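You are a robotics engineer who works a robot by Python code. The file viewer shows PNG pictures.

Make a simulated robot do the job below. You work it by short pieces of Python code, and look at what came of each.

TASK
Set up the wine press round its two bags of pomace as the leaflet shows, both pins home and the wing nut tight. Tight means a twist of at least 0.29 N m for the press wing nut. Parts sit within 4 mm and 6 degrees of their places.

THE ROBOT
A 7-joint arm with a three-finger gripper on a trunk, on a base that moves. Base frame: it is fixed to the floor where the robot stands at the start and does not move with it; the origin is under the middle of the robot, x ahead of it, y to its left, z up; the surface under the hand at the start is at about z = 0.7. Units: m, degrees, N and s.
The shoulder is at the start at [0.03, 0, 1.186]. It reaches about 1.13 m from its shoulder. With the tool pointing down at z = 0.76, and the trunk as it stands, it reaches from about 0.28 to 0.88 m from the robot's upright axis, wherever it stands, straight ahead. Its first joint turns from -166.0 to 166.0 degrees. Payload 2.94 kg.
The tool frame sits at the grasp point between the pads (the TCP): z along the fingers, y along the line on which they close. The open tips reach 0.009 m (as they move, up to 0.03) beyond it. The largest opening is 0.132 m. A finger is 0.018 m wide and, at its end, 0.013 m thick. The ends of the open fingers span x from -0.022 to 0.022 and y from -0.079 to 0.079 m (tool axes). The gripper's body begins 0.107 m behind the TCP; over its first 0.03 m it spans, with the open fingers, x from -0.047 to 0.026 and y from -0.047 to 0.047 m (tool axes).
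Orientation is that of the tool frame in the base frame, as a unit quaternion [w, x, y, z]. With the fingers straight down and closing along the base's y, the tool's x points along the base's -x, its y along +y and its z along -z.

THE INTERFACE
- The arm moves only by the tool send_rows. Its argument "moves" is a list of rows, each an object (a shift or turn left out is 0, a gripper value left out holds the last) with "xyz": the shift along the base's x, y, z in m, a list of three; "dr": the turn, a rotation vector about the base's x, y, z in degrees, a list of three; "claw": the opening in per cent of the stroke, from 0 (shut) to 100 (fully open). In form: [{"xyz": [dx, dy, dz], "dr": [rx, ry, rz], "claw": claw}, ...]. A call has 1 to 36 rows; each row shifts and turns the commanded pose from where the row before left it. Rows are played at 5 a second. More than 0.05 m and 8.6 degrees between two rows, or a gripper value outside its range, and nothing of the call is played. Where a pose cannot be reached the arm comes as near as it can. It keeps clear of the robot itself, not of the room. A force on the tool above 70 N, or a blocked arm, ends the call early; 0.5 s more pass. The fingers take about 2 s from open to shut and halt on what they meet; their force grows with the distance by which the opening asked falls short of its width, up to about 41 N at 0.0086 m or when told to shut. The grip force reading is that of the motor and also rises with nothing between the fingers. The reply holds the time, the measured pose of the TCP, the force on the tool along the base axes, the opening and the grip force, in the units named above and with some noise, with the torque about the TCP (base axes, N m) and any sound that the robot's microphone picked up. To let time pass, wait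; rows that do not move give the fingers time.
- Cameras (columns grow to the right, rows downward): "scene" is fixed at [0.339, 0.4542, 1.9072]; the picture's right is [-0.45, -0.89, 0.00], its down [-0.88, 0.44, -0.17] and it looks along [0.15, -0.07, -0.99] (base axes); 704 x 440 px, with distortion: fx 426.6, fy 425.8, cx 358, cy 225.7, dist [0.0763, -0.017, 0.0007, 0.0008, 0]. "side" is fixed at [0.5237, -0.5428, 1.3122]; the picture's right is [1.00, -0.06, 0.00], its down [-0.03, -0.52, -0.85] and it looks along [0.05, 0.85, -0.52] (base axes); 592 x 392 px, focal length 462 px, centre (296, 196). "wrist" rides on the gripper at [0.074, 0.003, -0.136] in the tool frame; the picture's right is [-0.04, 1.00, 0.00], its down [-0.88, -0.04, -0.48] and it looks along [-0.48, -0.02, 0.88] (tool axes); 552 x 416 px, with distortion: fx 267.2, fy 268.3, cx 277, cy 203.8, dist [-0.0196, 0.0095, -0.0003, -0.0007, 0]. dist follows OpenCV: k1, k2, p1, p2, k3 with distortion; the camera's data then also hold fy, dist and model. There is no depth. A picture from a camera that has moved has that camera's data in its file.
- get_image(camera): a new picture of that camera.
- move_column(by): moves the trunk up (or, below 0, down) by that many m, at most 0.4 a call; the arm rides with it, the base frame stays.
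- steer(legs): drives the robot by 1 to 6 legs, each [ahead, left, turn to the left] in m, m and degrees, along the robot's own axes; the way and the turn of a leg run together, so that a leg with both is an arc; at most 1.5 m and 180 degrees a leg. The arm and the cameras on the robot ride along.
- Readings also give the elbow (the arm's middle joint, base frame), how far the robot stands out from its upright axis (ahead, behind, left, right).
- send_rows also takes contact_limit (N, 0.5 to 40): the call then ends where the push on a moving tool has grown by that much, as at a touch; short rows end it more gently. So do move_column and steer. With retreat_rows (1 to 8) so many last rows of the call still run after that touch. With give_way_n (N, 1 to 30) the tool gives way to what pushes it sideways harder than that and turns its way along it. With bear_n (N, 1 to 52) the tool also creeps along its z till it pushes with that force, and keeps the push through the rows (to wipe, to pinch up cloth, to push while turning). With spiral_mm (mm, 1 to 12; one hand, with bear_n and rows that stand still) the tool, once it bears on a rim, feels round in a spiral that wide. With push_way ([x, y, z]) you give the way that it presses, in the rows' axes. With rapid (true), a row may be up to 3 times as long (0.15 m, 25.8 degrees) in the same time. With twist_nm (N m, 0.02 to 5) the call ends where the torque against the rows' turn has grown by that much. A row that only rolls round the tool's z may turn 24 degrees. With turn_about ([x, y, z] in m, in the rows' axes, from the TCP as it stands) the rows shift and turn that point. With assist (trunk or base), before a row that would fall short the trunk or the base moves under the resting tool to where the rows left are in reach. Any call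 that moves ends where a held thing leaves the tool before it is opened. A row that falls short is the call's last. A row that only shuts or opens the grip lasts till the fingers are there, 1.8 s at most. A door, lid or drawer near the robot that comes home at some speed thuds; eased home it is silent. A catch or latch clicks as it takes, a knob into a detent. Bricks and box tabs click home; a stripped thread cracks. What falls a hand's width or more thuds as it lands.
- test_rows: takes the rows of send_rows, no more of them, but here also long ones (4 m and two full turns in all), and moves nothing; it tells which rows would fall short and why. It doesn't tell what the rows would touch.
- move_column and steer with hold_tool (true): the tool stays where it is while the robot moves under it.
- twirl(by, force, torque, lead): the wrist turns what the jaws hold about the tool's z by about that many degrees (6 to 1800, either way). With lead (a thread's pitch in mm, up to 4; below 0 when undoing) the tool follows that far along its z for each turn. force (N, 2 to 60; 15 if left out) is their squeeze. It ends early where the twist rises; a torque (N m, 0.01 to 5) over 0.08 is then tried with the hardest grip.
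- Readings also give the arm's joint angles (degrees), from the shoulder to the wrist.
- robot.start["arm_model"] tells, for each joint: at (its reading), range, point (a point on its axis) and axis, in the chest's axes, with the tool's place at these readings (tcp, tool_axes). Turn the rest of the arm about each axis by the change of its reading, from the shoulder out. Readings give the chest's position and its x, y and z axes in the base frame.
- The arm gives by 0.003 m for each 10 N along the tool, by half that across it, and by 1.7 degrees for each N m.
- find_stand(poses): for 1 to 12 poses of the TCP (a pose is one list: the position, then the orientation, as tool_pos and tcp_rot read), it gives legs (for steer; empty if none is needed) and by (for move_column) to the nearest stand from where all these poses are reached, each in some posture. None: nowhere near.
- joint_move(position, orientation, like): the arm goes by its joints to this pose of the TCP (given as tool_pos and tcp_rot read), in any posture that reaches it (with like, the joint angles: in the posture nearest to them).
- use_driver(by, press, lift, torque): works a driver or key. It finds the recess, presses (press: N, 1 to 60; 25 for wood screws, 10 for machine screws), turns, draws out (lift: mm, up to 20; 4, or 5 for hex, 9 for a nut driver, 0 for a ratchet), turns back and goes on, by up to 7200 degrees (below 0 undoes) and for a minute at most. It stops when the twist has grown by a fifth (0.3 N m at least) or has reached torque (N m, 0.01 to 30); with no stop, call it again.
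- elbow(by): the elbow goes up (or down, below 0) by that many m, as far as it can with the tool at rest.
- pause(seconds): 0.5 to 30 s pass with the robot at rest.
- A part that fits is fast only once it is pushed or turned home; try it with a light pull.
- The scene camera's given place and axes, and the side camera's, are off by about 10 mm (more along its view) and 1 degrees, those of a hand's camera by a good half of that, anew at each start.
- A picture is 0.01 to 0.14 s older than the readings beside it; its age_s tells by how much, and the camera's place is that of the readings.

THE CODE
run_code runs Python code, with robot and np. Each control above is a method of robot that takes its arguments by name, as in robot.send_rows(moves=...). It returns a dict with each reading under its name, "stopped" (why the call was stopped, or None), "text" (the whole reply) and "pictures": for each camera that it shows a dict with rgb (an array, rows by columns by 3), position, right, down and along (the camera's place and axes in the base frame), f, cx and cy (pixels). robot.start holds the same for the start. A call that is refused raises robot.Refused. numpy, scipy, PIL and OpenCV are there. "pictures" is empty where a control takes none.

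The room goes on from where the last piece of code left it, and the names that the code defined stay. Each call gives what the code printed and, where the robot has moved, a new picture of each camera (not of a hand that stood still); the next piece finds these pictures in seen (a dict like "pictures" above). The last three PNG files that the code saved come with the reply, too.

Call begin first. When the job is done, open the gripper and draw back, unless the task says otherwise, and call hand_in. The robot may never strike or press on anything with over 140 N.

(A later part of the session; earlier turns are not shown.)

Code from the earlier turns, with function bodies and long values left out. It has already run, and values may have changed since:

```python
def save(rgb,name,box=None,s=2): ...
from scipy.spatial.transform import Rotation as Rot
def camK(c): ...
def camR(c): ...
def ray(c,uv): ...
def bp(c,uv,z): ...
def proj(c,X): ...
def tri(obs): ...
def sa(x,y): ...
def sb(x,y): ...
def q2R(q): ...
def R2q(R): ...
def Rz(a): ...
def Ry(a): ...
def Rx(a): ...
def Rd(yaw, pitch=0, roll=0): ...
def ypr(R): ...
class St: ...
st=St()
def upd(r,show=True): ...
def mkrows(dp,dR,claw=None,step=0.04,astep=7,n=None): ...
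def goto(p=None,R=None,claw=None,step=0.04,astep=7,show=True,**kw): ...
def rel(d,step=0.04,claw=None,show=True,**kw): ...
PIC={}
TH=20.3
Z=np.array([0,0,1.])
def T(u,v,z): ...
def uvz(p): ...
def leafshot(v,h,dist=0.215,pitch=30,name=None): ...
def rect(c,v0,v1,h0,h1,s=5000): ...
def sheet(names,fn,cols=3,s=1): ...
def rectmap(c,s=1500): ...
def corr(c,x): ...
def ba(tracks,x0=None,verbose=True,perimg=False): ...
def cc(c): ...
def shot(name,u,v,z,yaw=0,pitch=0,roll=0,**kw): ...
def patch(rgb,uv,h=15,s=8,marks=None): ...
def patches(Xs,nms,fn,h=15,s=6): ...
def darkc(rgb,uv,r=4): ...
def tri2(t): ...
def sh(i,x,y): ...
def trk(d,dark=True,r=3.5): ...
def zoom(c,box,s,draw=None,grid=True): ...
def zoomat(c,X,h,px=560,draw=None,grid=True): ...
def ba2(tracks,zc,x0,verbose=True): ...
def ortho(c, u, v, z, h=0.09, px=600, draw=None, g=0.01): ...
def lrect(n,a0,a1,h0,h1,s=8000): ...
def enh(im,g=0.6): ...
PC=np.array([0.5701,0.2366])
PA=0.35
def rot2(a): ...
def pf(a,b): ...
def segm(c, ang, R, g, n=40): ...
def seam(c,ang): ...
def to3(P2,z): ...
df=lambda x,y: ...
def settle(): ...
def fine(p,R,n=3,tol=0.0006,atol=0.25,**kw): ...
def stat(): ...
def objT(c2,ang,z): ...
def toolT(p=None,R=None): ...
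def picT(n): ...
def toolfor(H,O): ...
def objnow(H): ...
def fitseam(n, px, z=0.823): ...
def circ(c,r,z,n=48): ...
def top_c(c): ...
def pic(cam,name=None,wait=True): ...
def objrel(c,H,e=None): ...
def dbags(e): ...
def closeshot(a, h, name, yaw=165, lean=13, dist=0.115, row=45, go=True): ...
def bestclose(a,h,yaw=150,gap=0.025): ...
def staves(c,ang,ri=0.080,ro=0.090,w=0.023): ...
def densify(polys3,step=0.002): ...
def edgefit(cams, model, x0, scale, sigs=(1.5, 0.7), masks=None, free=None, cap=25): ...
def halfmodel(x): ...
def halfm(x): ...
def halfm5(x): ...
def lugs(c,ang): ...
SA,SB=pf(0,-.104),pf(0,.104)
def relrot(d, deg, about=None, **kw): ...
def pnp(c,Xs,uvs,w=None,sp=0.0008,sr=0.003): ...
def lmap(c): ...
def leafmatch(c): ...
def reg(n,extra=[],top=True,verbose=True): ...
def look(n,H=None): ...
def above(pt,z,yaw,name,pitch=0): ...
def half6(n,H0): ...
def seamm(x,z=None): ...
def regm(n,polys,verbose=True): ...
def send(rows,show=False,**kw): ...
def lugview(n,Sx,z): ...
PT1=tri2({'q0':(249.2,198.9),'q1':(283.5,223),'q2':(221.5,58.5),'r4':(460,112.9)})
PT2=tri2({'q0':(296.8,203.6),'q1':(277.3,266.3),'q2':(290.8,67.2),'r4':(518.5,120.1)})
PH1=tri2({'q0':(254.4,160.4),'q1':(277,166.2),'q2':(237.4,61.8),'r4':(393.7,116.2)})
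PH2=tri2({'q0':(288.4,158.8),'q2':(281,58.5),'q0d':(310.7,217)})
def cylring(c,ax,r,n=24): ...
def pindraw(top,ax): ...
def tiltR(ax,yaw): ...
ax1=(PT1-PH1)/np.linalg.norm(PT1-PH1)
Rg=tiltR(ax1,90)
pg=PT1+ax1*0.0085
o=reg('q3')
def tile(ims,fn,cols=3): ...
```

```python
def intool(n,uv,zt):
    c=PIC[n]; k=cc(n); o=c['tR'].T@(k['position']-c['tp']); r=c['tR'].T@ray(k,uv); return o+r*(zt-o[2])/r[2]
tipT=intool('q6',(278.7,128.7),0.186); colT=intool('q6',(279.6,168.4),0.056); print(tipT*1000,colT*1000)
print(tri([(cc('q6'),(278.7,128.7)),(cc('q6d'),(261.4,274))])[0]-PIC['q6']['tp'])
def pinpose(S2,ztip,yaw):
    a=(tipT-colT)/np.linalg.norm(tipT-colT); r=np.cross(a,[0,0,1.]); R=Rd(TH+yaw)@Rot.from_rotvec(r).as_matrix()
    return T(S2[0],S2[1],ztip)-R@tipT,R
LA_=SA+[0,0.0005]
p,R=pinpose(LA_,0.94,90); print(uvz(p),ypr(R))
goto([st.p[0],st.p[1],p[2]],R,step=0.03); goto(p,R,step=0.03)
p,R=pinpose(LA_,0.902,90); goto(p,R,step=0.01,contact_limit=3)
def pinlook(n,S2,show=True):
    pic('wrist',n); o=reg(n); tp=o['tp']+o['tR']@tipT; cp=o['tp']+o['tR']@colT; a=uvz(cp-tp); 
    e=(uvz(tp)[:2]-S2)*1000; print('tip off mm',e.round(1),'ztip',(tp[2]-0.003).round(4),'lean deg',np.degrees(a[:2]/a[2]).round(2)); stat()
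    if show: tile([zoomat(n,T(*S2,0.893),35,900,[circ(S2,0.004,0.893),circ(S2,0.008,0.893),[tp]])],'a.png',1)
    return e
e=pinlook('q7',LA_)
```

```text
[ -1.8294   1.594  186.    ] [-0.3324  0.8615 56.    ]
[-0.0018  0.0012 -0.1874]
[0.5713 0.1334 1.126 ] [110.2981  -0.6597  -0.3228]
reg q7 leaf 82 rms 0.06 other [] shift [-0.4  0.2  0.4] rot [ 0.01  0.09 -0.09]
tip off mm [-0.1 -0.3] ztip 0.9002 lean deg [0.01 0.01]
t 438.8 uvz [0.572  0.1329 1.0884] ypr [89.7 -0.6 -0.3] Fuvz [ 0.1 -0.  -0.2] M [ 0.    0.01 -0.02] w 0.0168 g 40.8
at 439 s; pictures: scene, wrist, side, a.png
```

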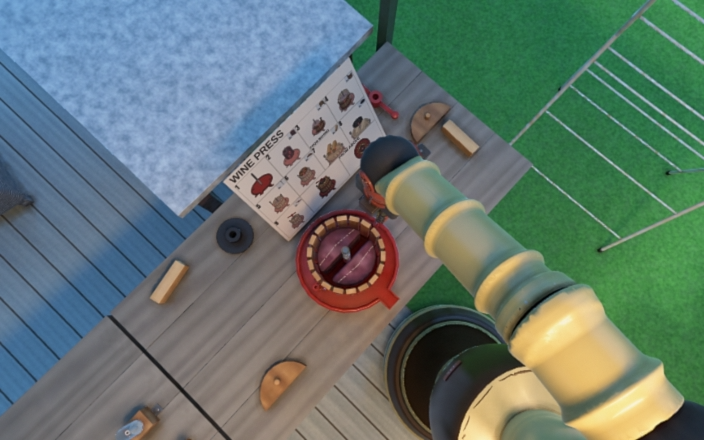

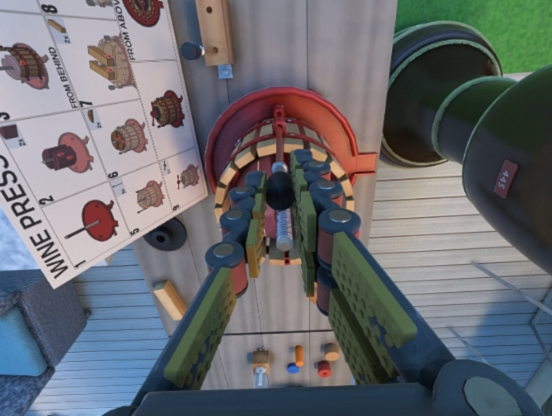

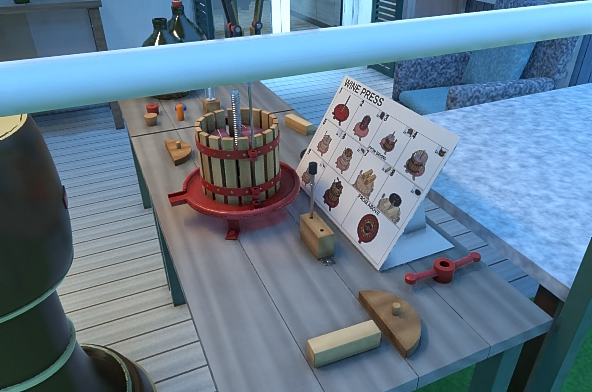

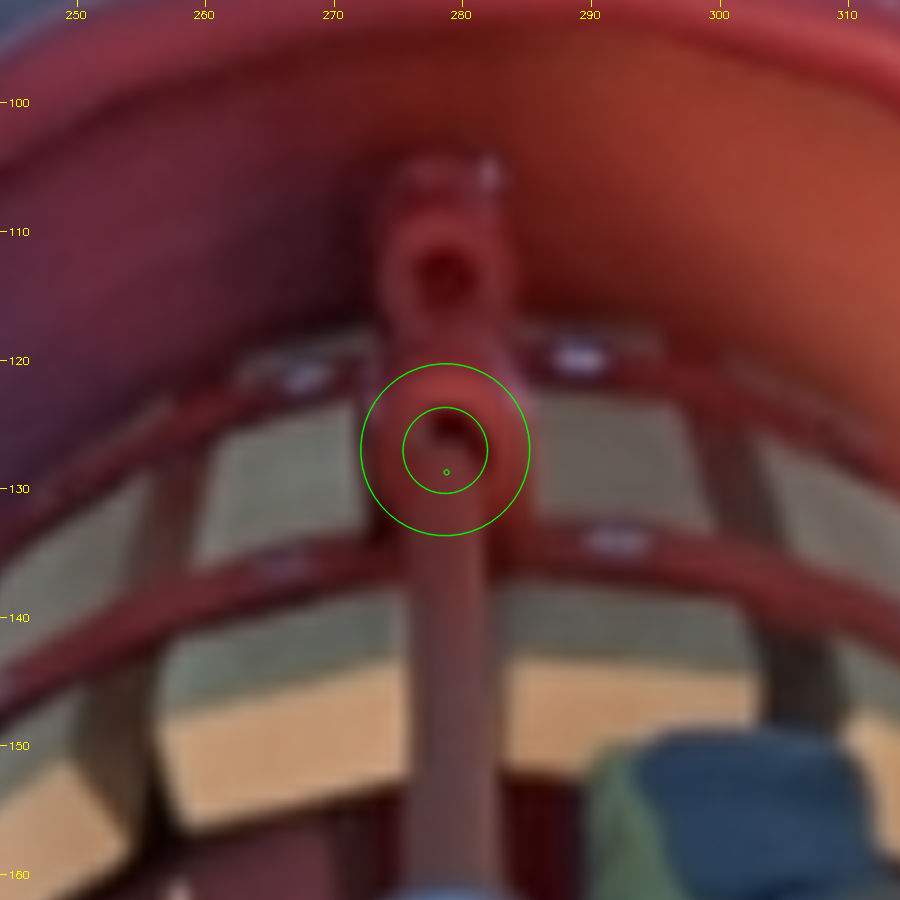

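```python
rel(T(-0.0002,0.0002,-0.032),step=0.0015,contact_limit=4); e=pinlook('q8',LA_)
```

```text
reg q8 leaf 76 rms 0.07 other [] shift [-0.1  0.4  0.2] rot [ 0.01  0.07 -0.12]
tip off mm [-0.7  0. ] ztip 0.8666 lean deg [-0.04 -0.03]
t 444.2 uvz [0.5707 0.1331 1.0543] ypr [89.7 -0.6 -0.3] Fuvz [-0.2  0.  -0.5] M [ 0.02 -0.03 -0.01] w 0.0168 g 40.9
at 444 s; pictures: scene, wrist, side, a.png
```

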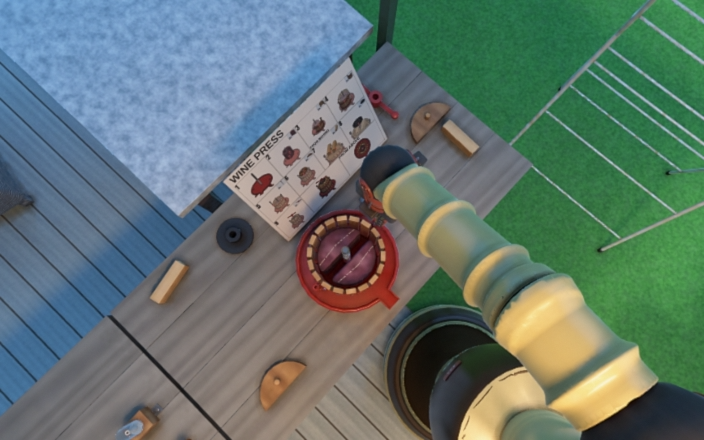

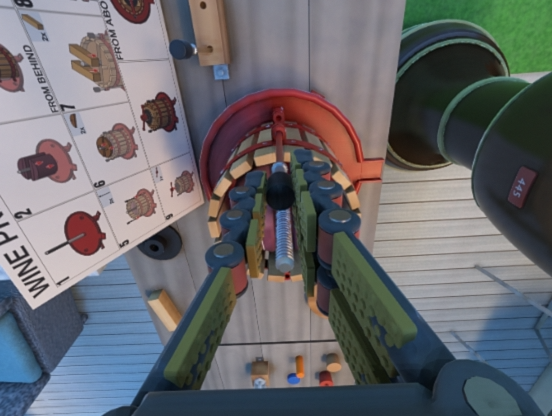

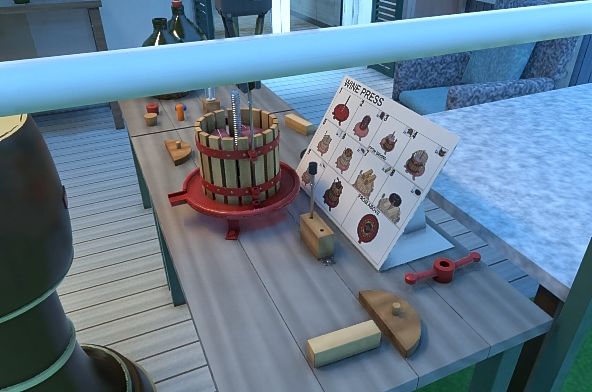

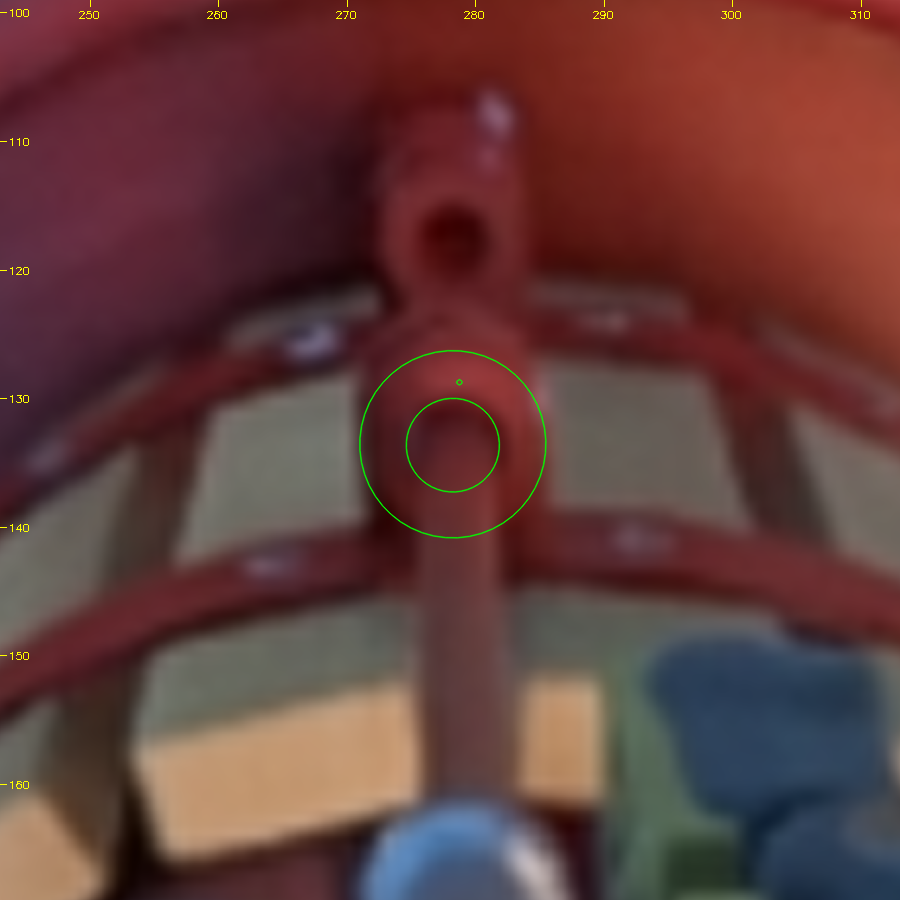

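```python
rel(T(0.0005,0,-0.056),step=0.003,contact_limit=4); e=pinlook('q9',LA_,False)
rel(T(-e[0]/2000,-e[1]/2000,-0.036),step=0.0015,contact_limit=4); e=pinlook('q10',LA_,False)
pic('side','q10d',False)
tile([zoom('q10d',(215,100,285,215),8),zoomat('q10',T(*SA,0.85),55,900)],'a.png',2)
```

```text
reg q9 leaf 63 rms 0.08 other [] shift [-0.3  0.   0.5] rot [-0.02  0.05 -0.04]
tip off mm [-0.2  0. ] ztip 0.8127 lean deg [-0.01 -0.01]
t 448.9 uvz [0.5719 0.1341 1.0008] ypr [89.7 -0.6 -0.3] Fuvz [ 0.1 -0.2 -0.5] M [-0.02 -0.02  0.02] w 0.0168 g 40.4  
reg q10 leaf 55 rms 0.09 other [] shift [0.3 0.3 0.3] rot [-0.04 -0.03 -0.07]
tip off mm [-0.9 -0.2] ztip 0.7772 lean deg [-0.17 -0.01]
t 455.2 uvz [0.5696 0.1327 0.9659] ypr [89.8 -0.7 -0.4] Fuvz [ 0.8  0.3 -0.4] M [ 0.03 -0.07 -0.01] w 0.0168 g 41.1
at 455 s; pictures: scene, wrist, side, a.png
```

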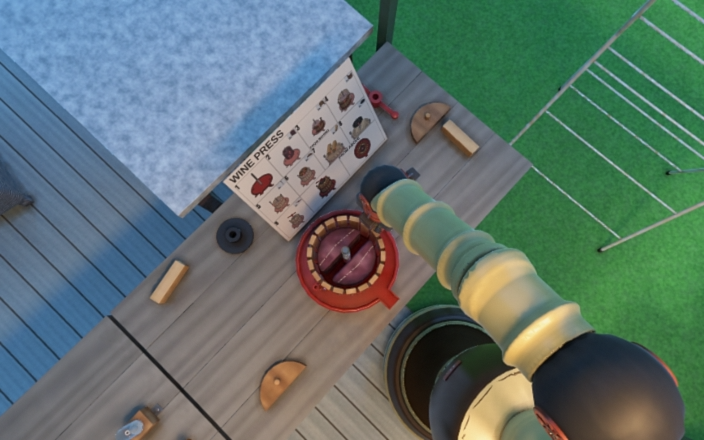

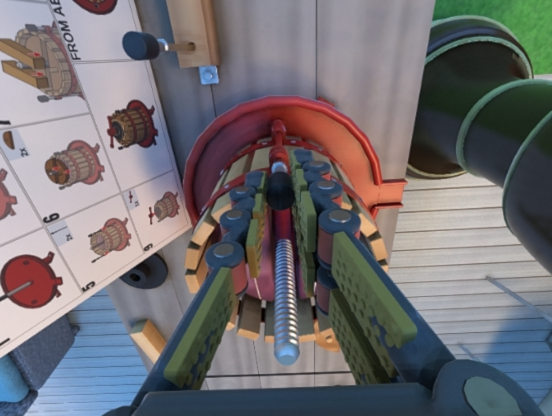

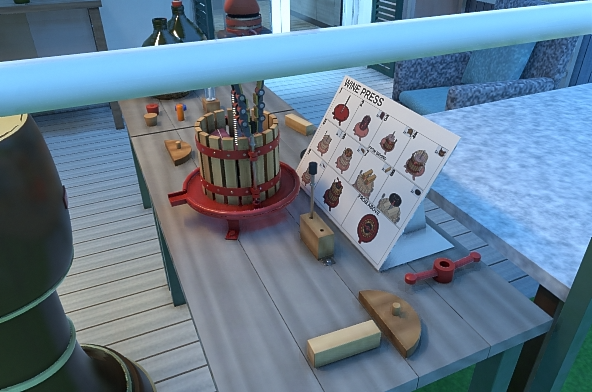

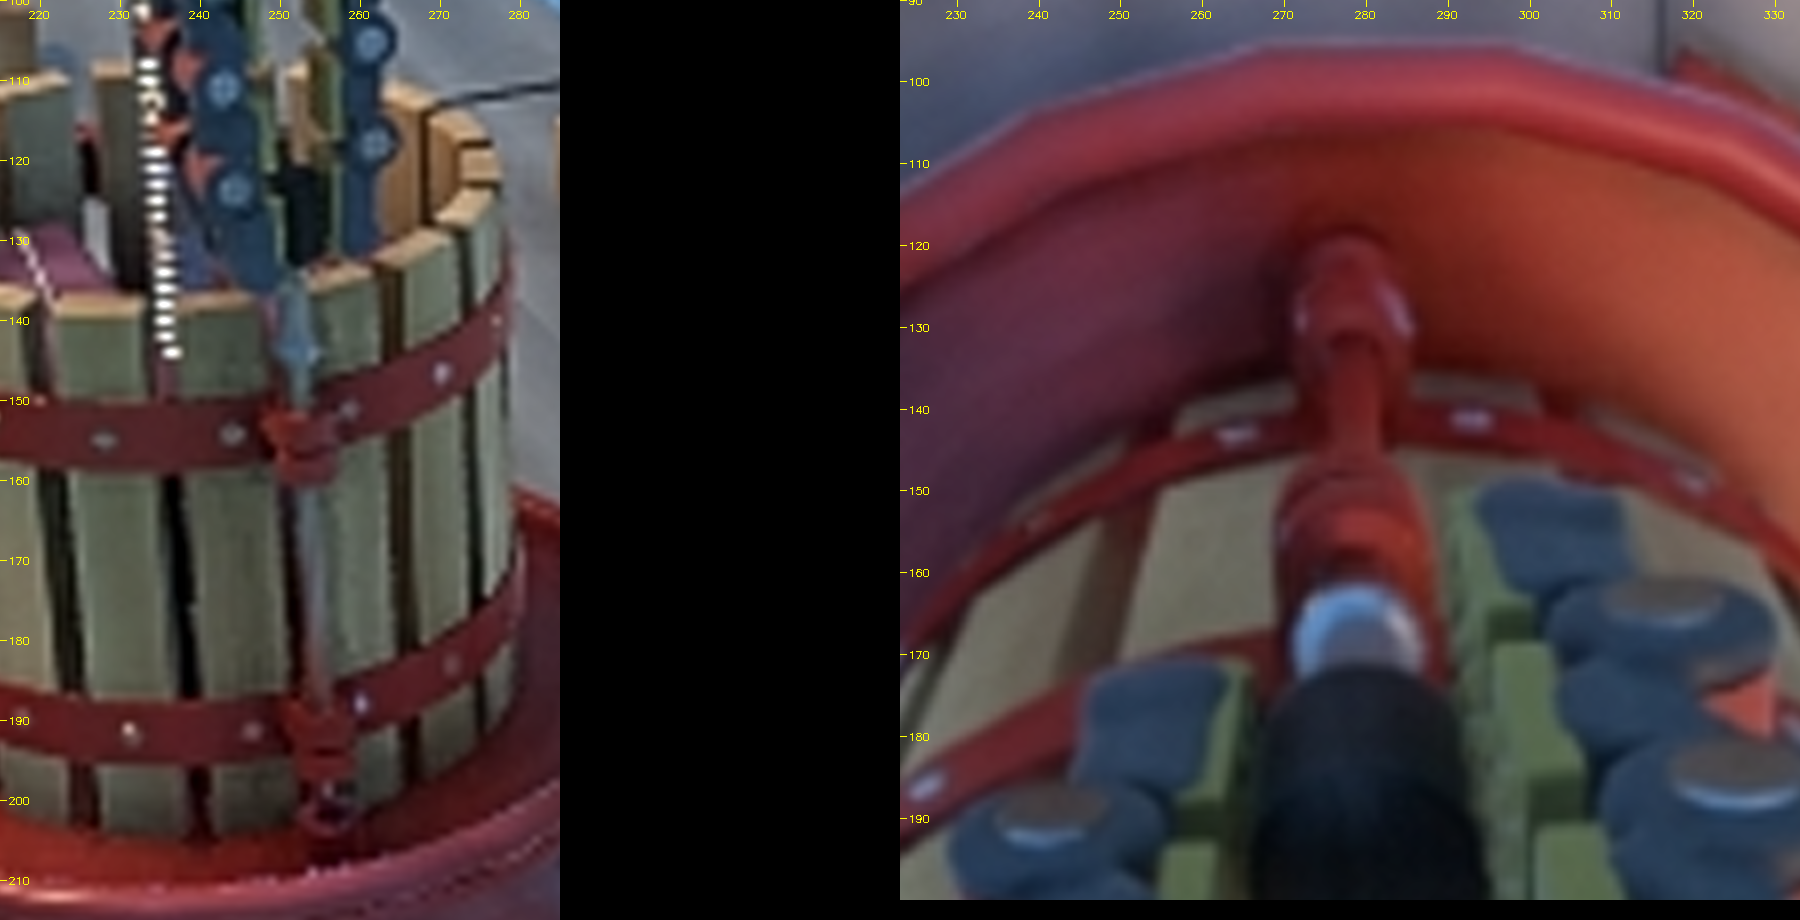

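```python
r=rel(T(0.0008,0,-0.022),step=0.001,contact_limit=6); print(r['text']); e=pinlook('q11',LA_,False)
pic('side','q11d',False)
tile([zoom('q11d',(215,100,285,215),8),zoomat('q11',T(*SA,0.85),55,900)],'a.png',2)
```

```text
STOP: stopped in row 19: the force on the tool changed by as much as was asked; the commanded pose now lies on the r | F [ 0.2 -0.2  0.9]
{'stopped in row 19': "the force on the tool changed by as much as was asked; the commanded pose now lies on the row's line, as far along as the tool got"}
t: 459.6
tool_pos: [0.4897, 0.3218, 0.9519]
tcp_rot: [0.001, 0.82, -0.573, 0.006]
ft_force: [0.2, -0.1, 0.9]
moment: [0.01, 0.01, 0.0]
width: 0.0168
gripper_force: 40.7
joint angles: [13.2, 15.5, 37.0, 87.3, 0.5, 40.3, -103.3]
elbow: [0.205, 0.2713, 1.5001]
joints allow a turn about the tool's z of: [270.0, -70.0]
trunk travel left (down, up): [-0.246, 0.294]
robot x, y, heading: [-0.0858, 0.226, 20.4]
stands out: [0.63, 0.286, 0.337, 0.269]
chest position: [-0.0974, 0.2439, 1.183]
chest axes: [[0.9372, 0.3487, 0.0052], [-0.3485, 0.9371, -0.0171], [-0.0108, 0.0142, 0.9998]]
stopped in row 19: the force on the tool changed by as much as was asked; the commanded pose now lies on the row's line, as far along as the tool got
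reg q11 leaf 50 rms 0.1 other [] shift [-0.1  0.5  0.5] rot [-0.09  0.03 -0.1 ]
tip off mm [-1.2  0.4] ztip 0.7624 lean deg [-0.08  0.03]
t 460.1 uvz [0.5703 0.1336 0.9508] ypr [89.8 -0.7 -0.4] Fuvz [ 0.4 -0.1  1. ] M [-0.01 -0.01 -0.02] w 0.0168 g 41.1
at 460 s; pictures: scene, wrist, side, a.png
```

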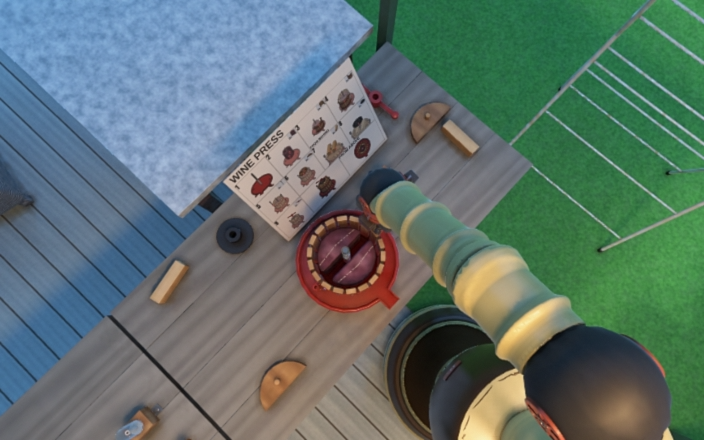

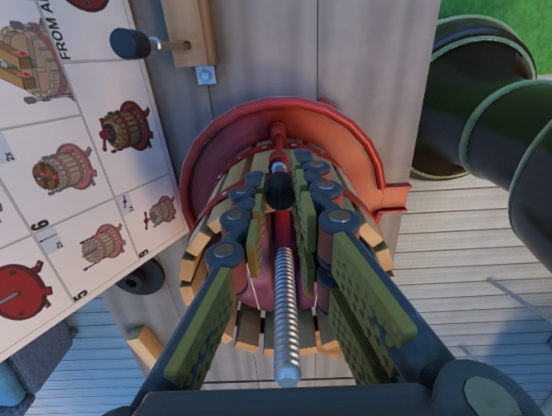

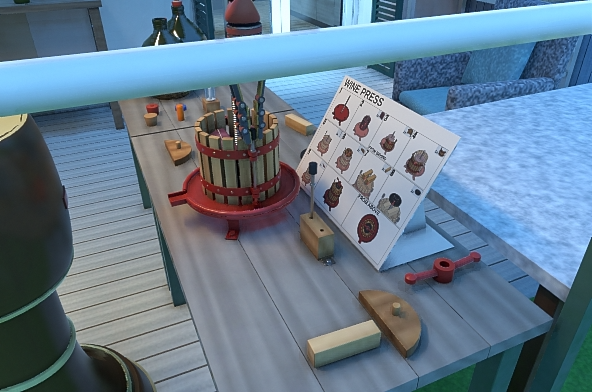

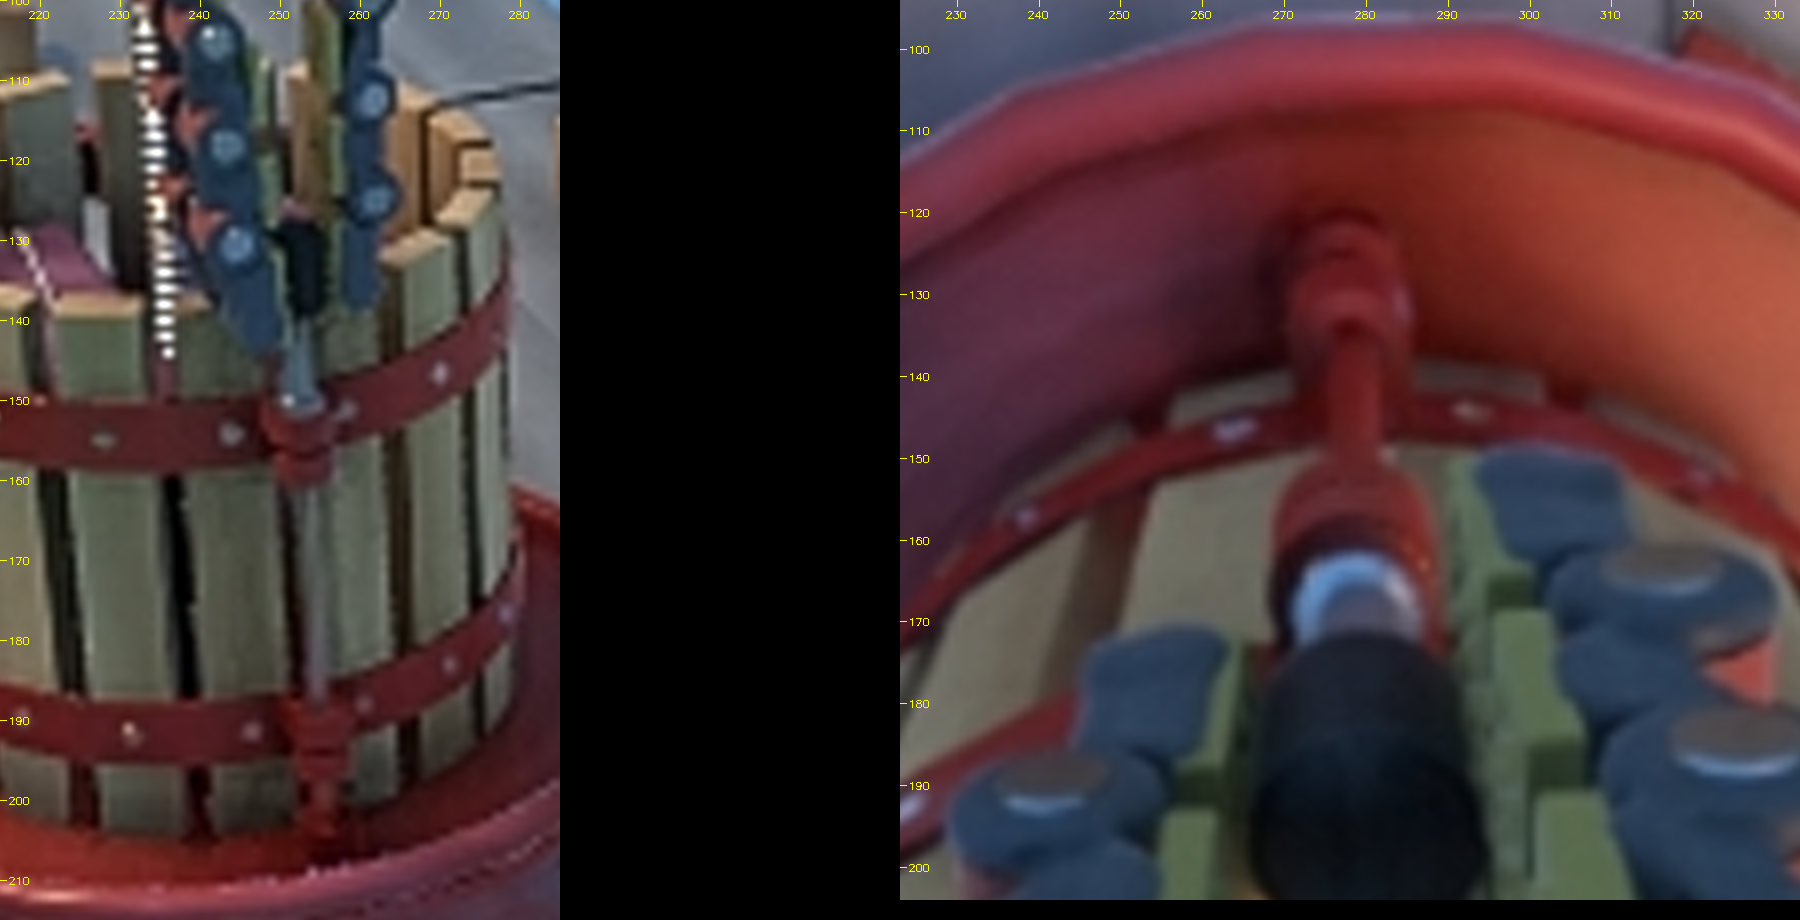

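```python
r=rel(T(0,0,-0.003),step=0.001); e=pinlook('q12',LA_,False)
rel(T(0,0,0.0028),step=0.001); settle(); stat()
send([{'claw':17}]); send([{'claw':28}]); settle(); stat()
rel([0,0,0.04],step=0.01,contact_limit=3)
pic('wrist','q13'); reg('q13'); pic('side','q13d',False)
tile([zoom('q13d',(215,100,285,215),8),zoomat('q13',T(*SA,0.89),55,900)],'a.png',2)
```

```text
reg q12 leaf 50 rms 0.1 other [] shift [-0.5 -0.1  0.2] rot [0.06 0.09 0.02]
tip off mm [-1.4  0.6] ztip 0.7624 lean deg [ 0.04 -0.1 ]
t 461.2 uvz [0.5704 0.1335 0.9507] ypr [89.7 -0.6 -0.3] Fuvz [-1.1  0.2  5.5] M [0.05 0.08 0.01] w 0.0168 g 40.8  
t 462.5 uvz [0.5704 0.1332 0.9513] ypr [89.7 -0.7 -0.4] Fuvz [ 0.2  0.2 -0.6] M [ 0.01 -0.05  0.01] w 0.0168 g 41.0  
t 464.8 uvz [0.5704 0.133  0.95  ] ypr [89.6 -0.8 -0.6] Fuvz [-0.2  0.1  0.3] M [ 0.01  0.02 -0.01] w 0.0364 g 0.1  
reg q13 leaf 61 rms 0.08 other [] shift [-0.4  0.2  0.5] rot [-0.02  0.06 -0.06]
at 467 s; pictures: scene, wrist, side, a.png
```

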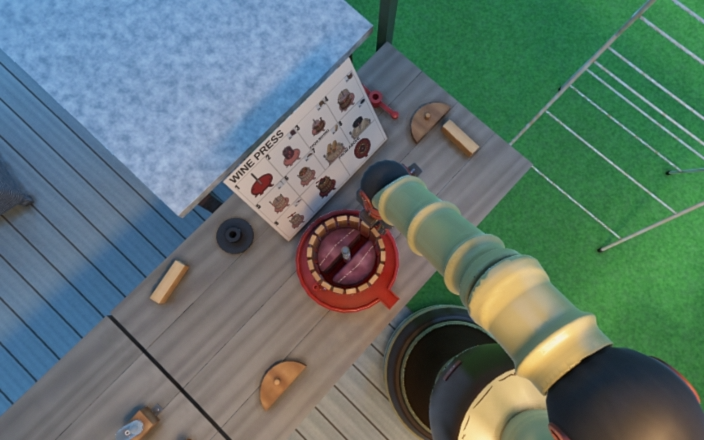

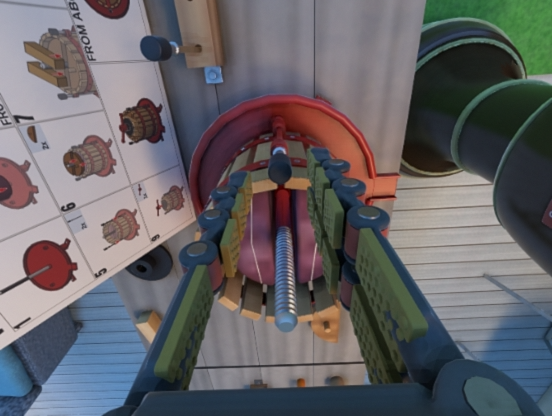

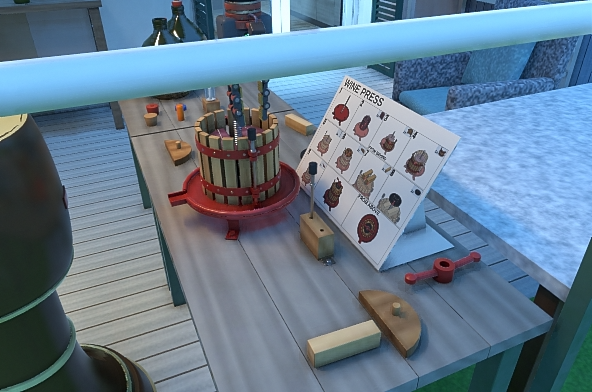

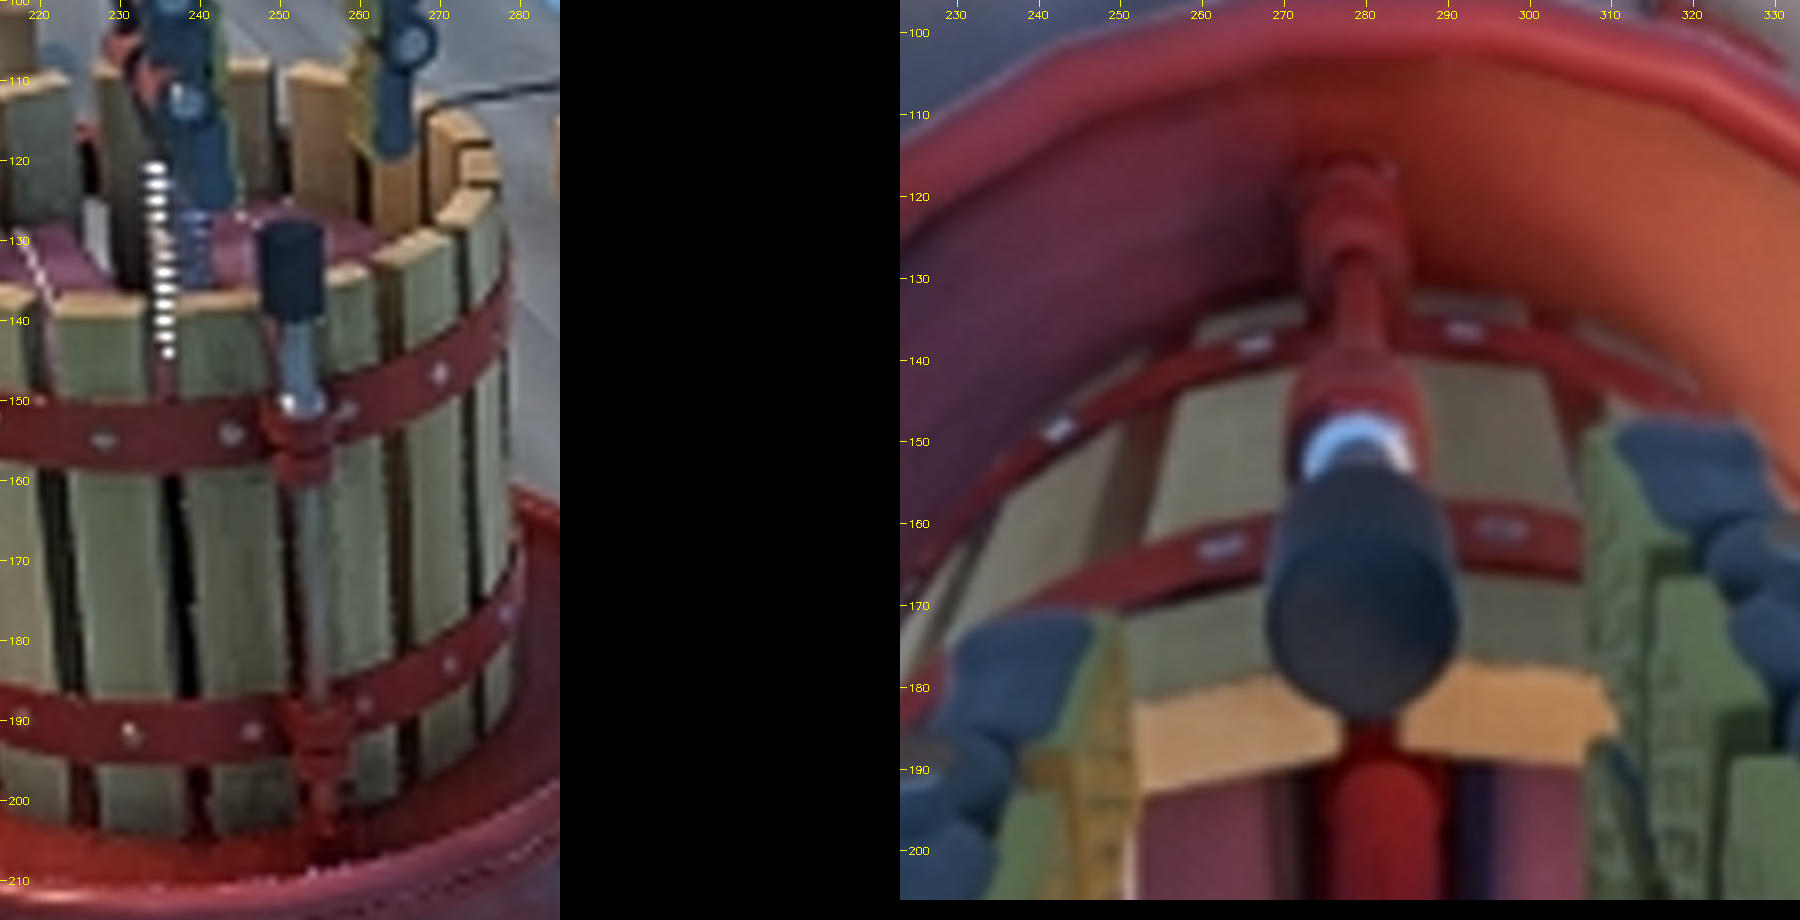

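```python
goto(T(0.57,0.133,1.05),Rd(TH+90),claw=60)
shot('o8',0.56,0.237,1.05,0); reg('o8')
xf,sc=edgefit(['o8'],halfm,[*PC,180+PA,0.919],[.0005,.0005,.3,0.001]); print('front',(xf[:2]-PC)*1000,xf[2:],sc,(lugs(xf[:2],xf[2])-[SA,SB])*1000)
above(SB,1.04,0,'o9')
xr,sc=edgefit(['o8','o9'],halfm,[*PC,PA,0.919],[.0005,.0005,.3,0.001]); print('rear',(xr[:2]-PC)*1000,xr[2:],sc,(lugs(xr[:2],xr[2])-[SB,SA])*1000)
goto(T(0.65,0.05,1.05),Rd(TH+45),claw=30)
ax2=(PT2-PH2)/np.linalg.norm(PT2-PH2); Rg=tiltR(ax2,0)
pg=PT2+ax2*0.0085
goto(pg+ax2*0.08,Rg); goto(pg+ax2*0.03,Rg,step=0.02)
pic('wrist','q14'); o=reg('q14'); stat()
print((uvz(pg+ax2*0.03-o['tp'])*1000).round(1))
tile([lugview('o9',SB,0.893),zoomat('q14',PT2,70,900,pindraw(PT2,ax2)+[[o['tp']+o['tR'][:,2]*0.0385]])],'a.png',2)
```

```text
o8 [0.56   0.2365 1.0487] [20.   0.1 -0. ] [0.26, -0.04, -0.01] None
reg o8 leaf 73 rms 0.1 other [[0.1, -0.2]] shift [-0.6  0.2 -0.5] rot [-0.03 -0.08 -0.02]
front [-1.3668  0.4883] [180.8508   0.9186] 1.9947916509323416 [[-0.4579  0.4979]
 [-2.2757  0.4788]]
reg o9 leaf 75 rms 0.07 other [[-0.0, -0.1]] shift [-0.3 -0.3  0.1] rot [ 0.    0.01 -0.03]
cam off [1.7 0.2]
rear [-0.5865  0.5333] [0.2629 0.9185] 1.5997323829992998 [[-0.4284  0.5342]
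 [-0.7445  0.5325]]
reg q14 leaf 50 rms 0.19 other [] shift [ 0.5  1.1 -0.2] rot [ 0.   -0.06 -0.04]
t 482.2 uvz [0.6668 0.0466 0.9261] ypr [ 0.1 -1.7 -1.9] Fuvz [0.2 0.1 0. ] M [ 0.02 -0.01  0.  ] w 0.039 g 0.1  
[-0.7  0.1 -1.4]
at 482 s; pictures: scene, wrist, side, a.png
```

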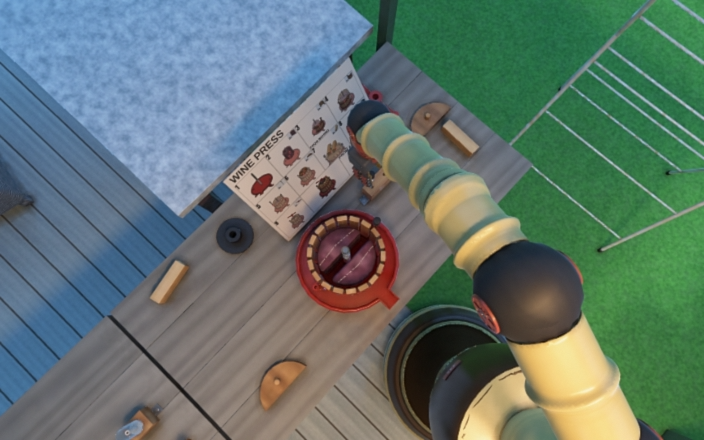

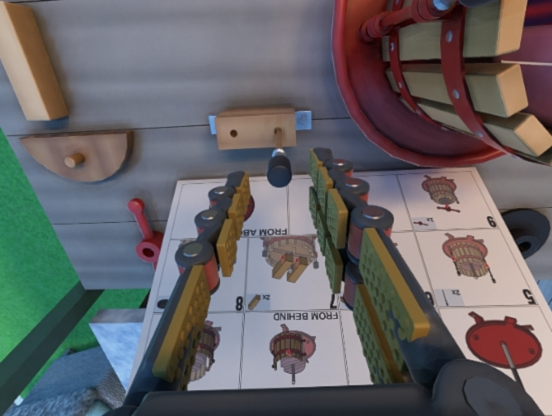

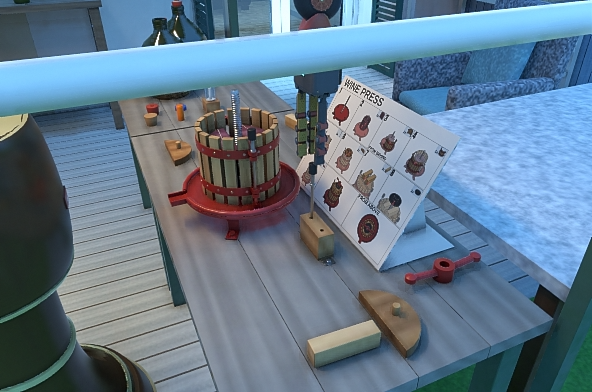

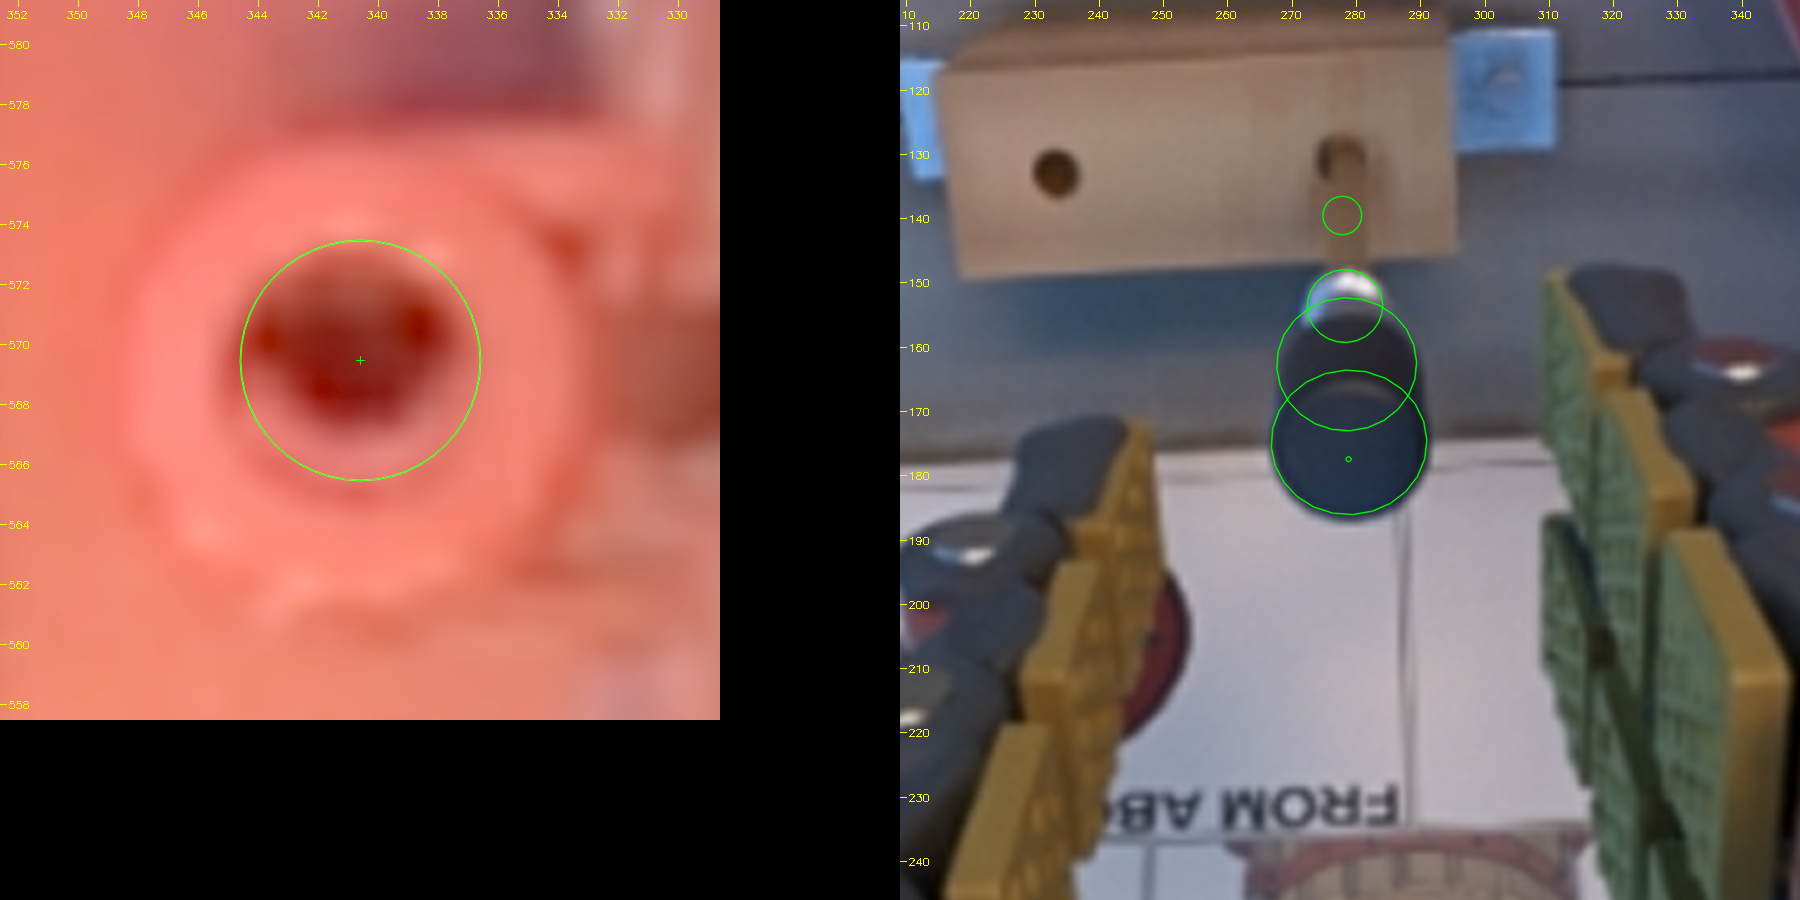

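```python
rel(pg-o['tp'],step=0.01,contact_limit=4); settle(); stat()
send([{'claw':17}]); send([{'claw':0}]); pic('wrist','q15'); stat()
rel(ax2*0.03,step=0.003,contact_limit=8); settle(); stat()
rel(ax2*0.05,step=0.005,contact_limit=8); settle(); stat()
goto(T(0.66,0.0,1.0),Rd(TH),step=0.02)
goto(T(0.58,-0.08,0.98),Rd(TH),step=0.02)
pic('wrist','q16'); pic('side','q16d',False); stat(); reg('q16')
tile([zoom('q16',(250,100,310,200),9),zoomat('q16d',st.p-Z*0.11,60,900,[[st.p-Z*d] for d in (0.17,0.18,0.19,0.2)])],'a.png',2)
```

```text
t 484.5 uvz [0.6654 0.0462 0.8936] ypr [ 0.1 -1.7 -1.9] Fuvz [ 0.1 -0.  -0.2] M [-0.05 -0.   -0.03] w 0.039 g 0.1  
t 487.0 uvz [0.6652 0.0463 0.8933] ypr [-0.3 -1.7 -2.2] Fuvz [-0.4  0.3  0.3] M [0.02 0.02 0.  ] w 0.0167 g 40.6  
t 490.0 uvz [0.6663 0.0479 0.923 ] ypr [-0.2 -1.9 -2.1] Fuvz [-0.4 -0.  -0.3] M [-0.    0.02  0.02] w 0.0167 g 41.1  
t 492.9 uvz [0.6693 0.0488 0.9736] ypr [-0.2 -1.8 -2.1] Fuvz [-0.2  0.1 -0.4] M [ 0.02 -0.01  0.  ] w 0.0167 g 40.6  
t 496.2 uvz [ 0.581  -0.0795  0.978 ] ypr [-0.   0.5 -0.6] Fuvz [-0.5  0.2 -0.6] M [-0.03  0.02 -0.01] w 0.0167 g 41.4  
reg q16 leaf 58 rms 0.12 other [] shift [0.5 0.4 0.2] rot [-0.09 -0.01  0.02]
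at 496 s; pictures: scene, wrist, side, a.png
```

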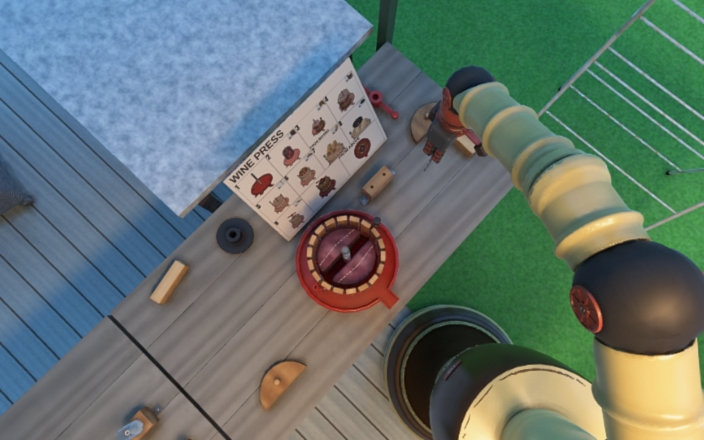

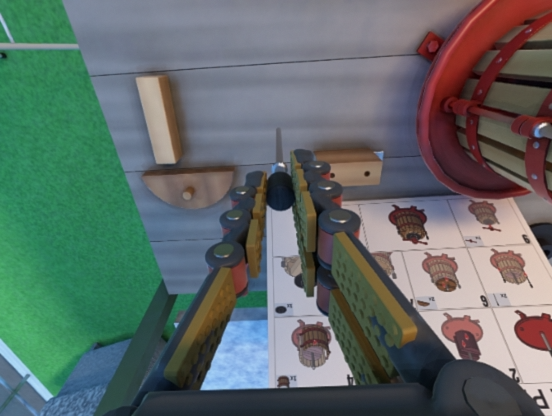

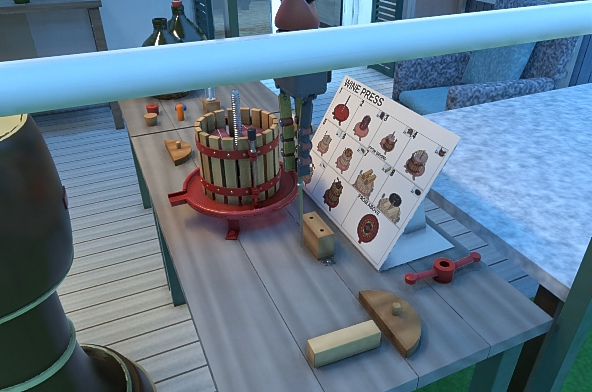

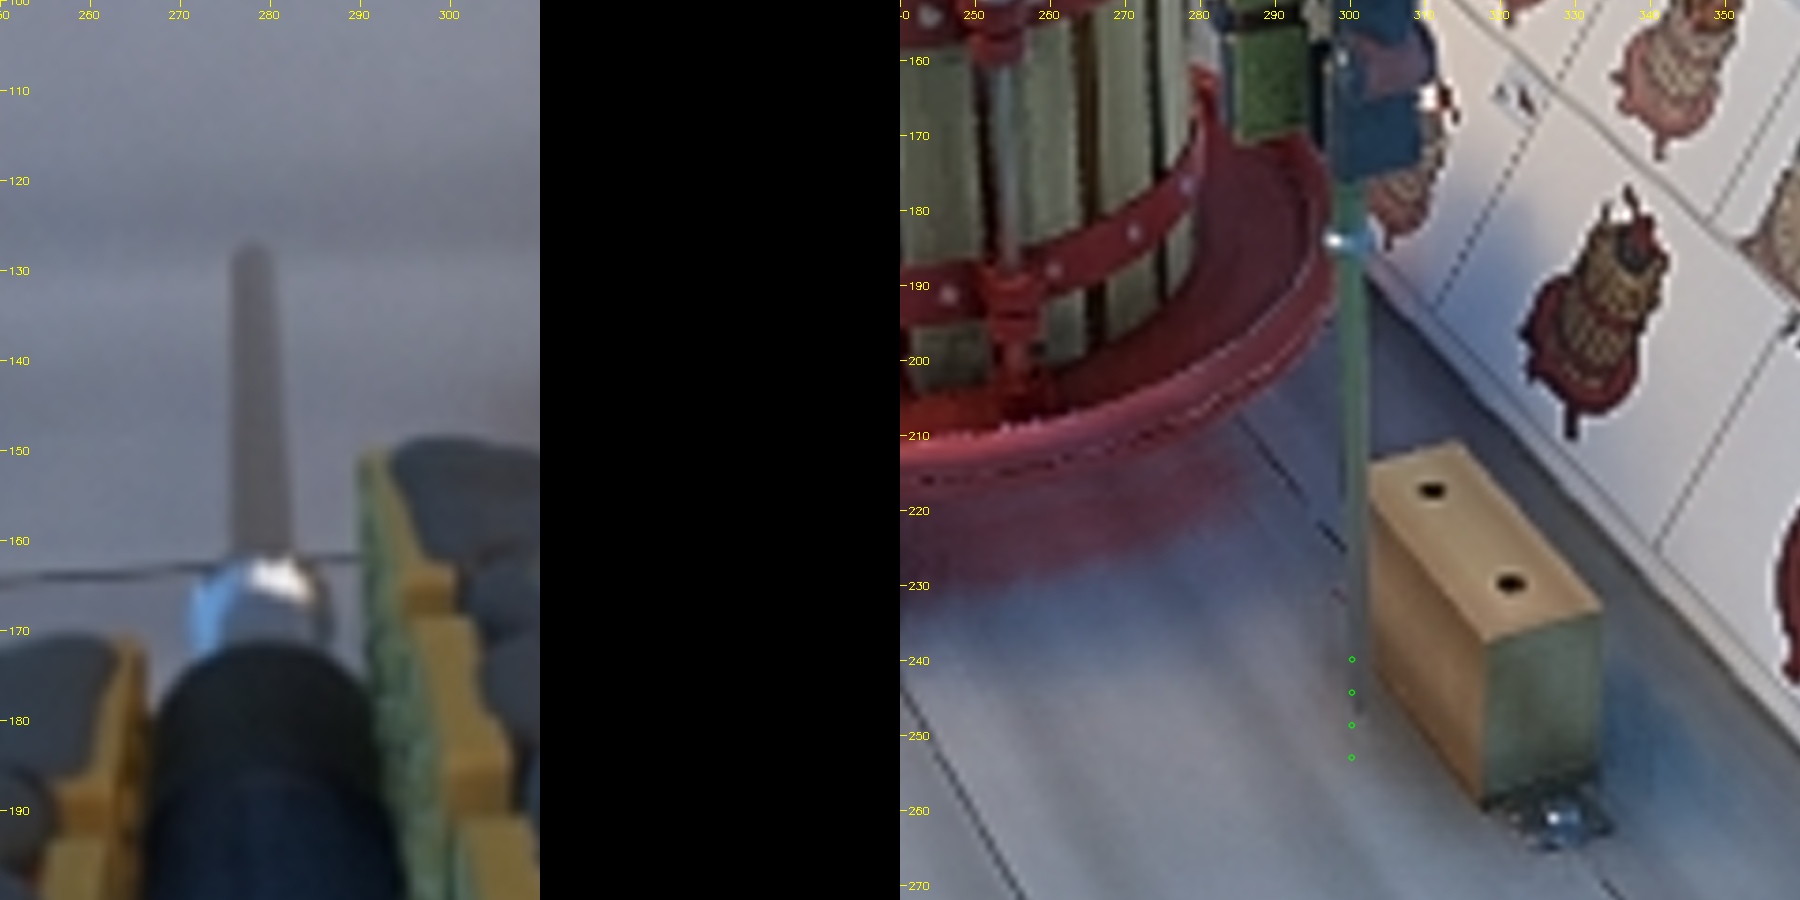

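```python
tipT=intool('q16',(277.9,129.1),0.1852); colT=intool('q16',(279.0,168.9),0.0552); print(tipT*1000,colT*1000)
LB_=SB+[-0.0012,0.0005]
p,R=pinpose(LB_,0.96,-90)
goto(T(0.52,-0.05,p[2]),Rd(TH-20),step=0.03); goto(T(0.51,0.33,p[2]),R,step=0.03); goto(p,R,step=0.02)
p,R=pinpose(LB_,0.902,-90); goto(p,R,step=0.01,contact_limit=3)
e=pinlook('q17',LB_)
```

```text
[ -2.0558   0.6286 185.2   ] [-0.3908  0.3964 55.2   ]
reg q17 leaf 93 rms 0.06 other [] shift [-0.2 -0.6 -0.2] rot [-0.04  0.    0.06]
tip off mm [-0.2 -1.4] ztip 0.9002 lean deg [-0.08  0.02]
t 507.3 uvz [0.5679 0.3401 1.0881] ypr [-89.9  -0.7  -0. ] Fuvz [-0.2 -0.2  0. ] M [-0.02  0.02  0.03] w 0.0167 g 41.0
at 507 s; pictures: scene, wrist, side, a.png
```

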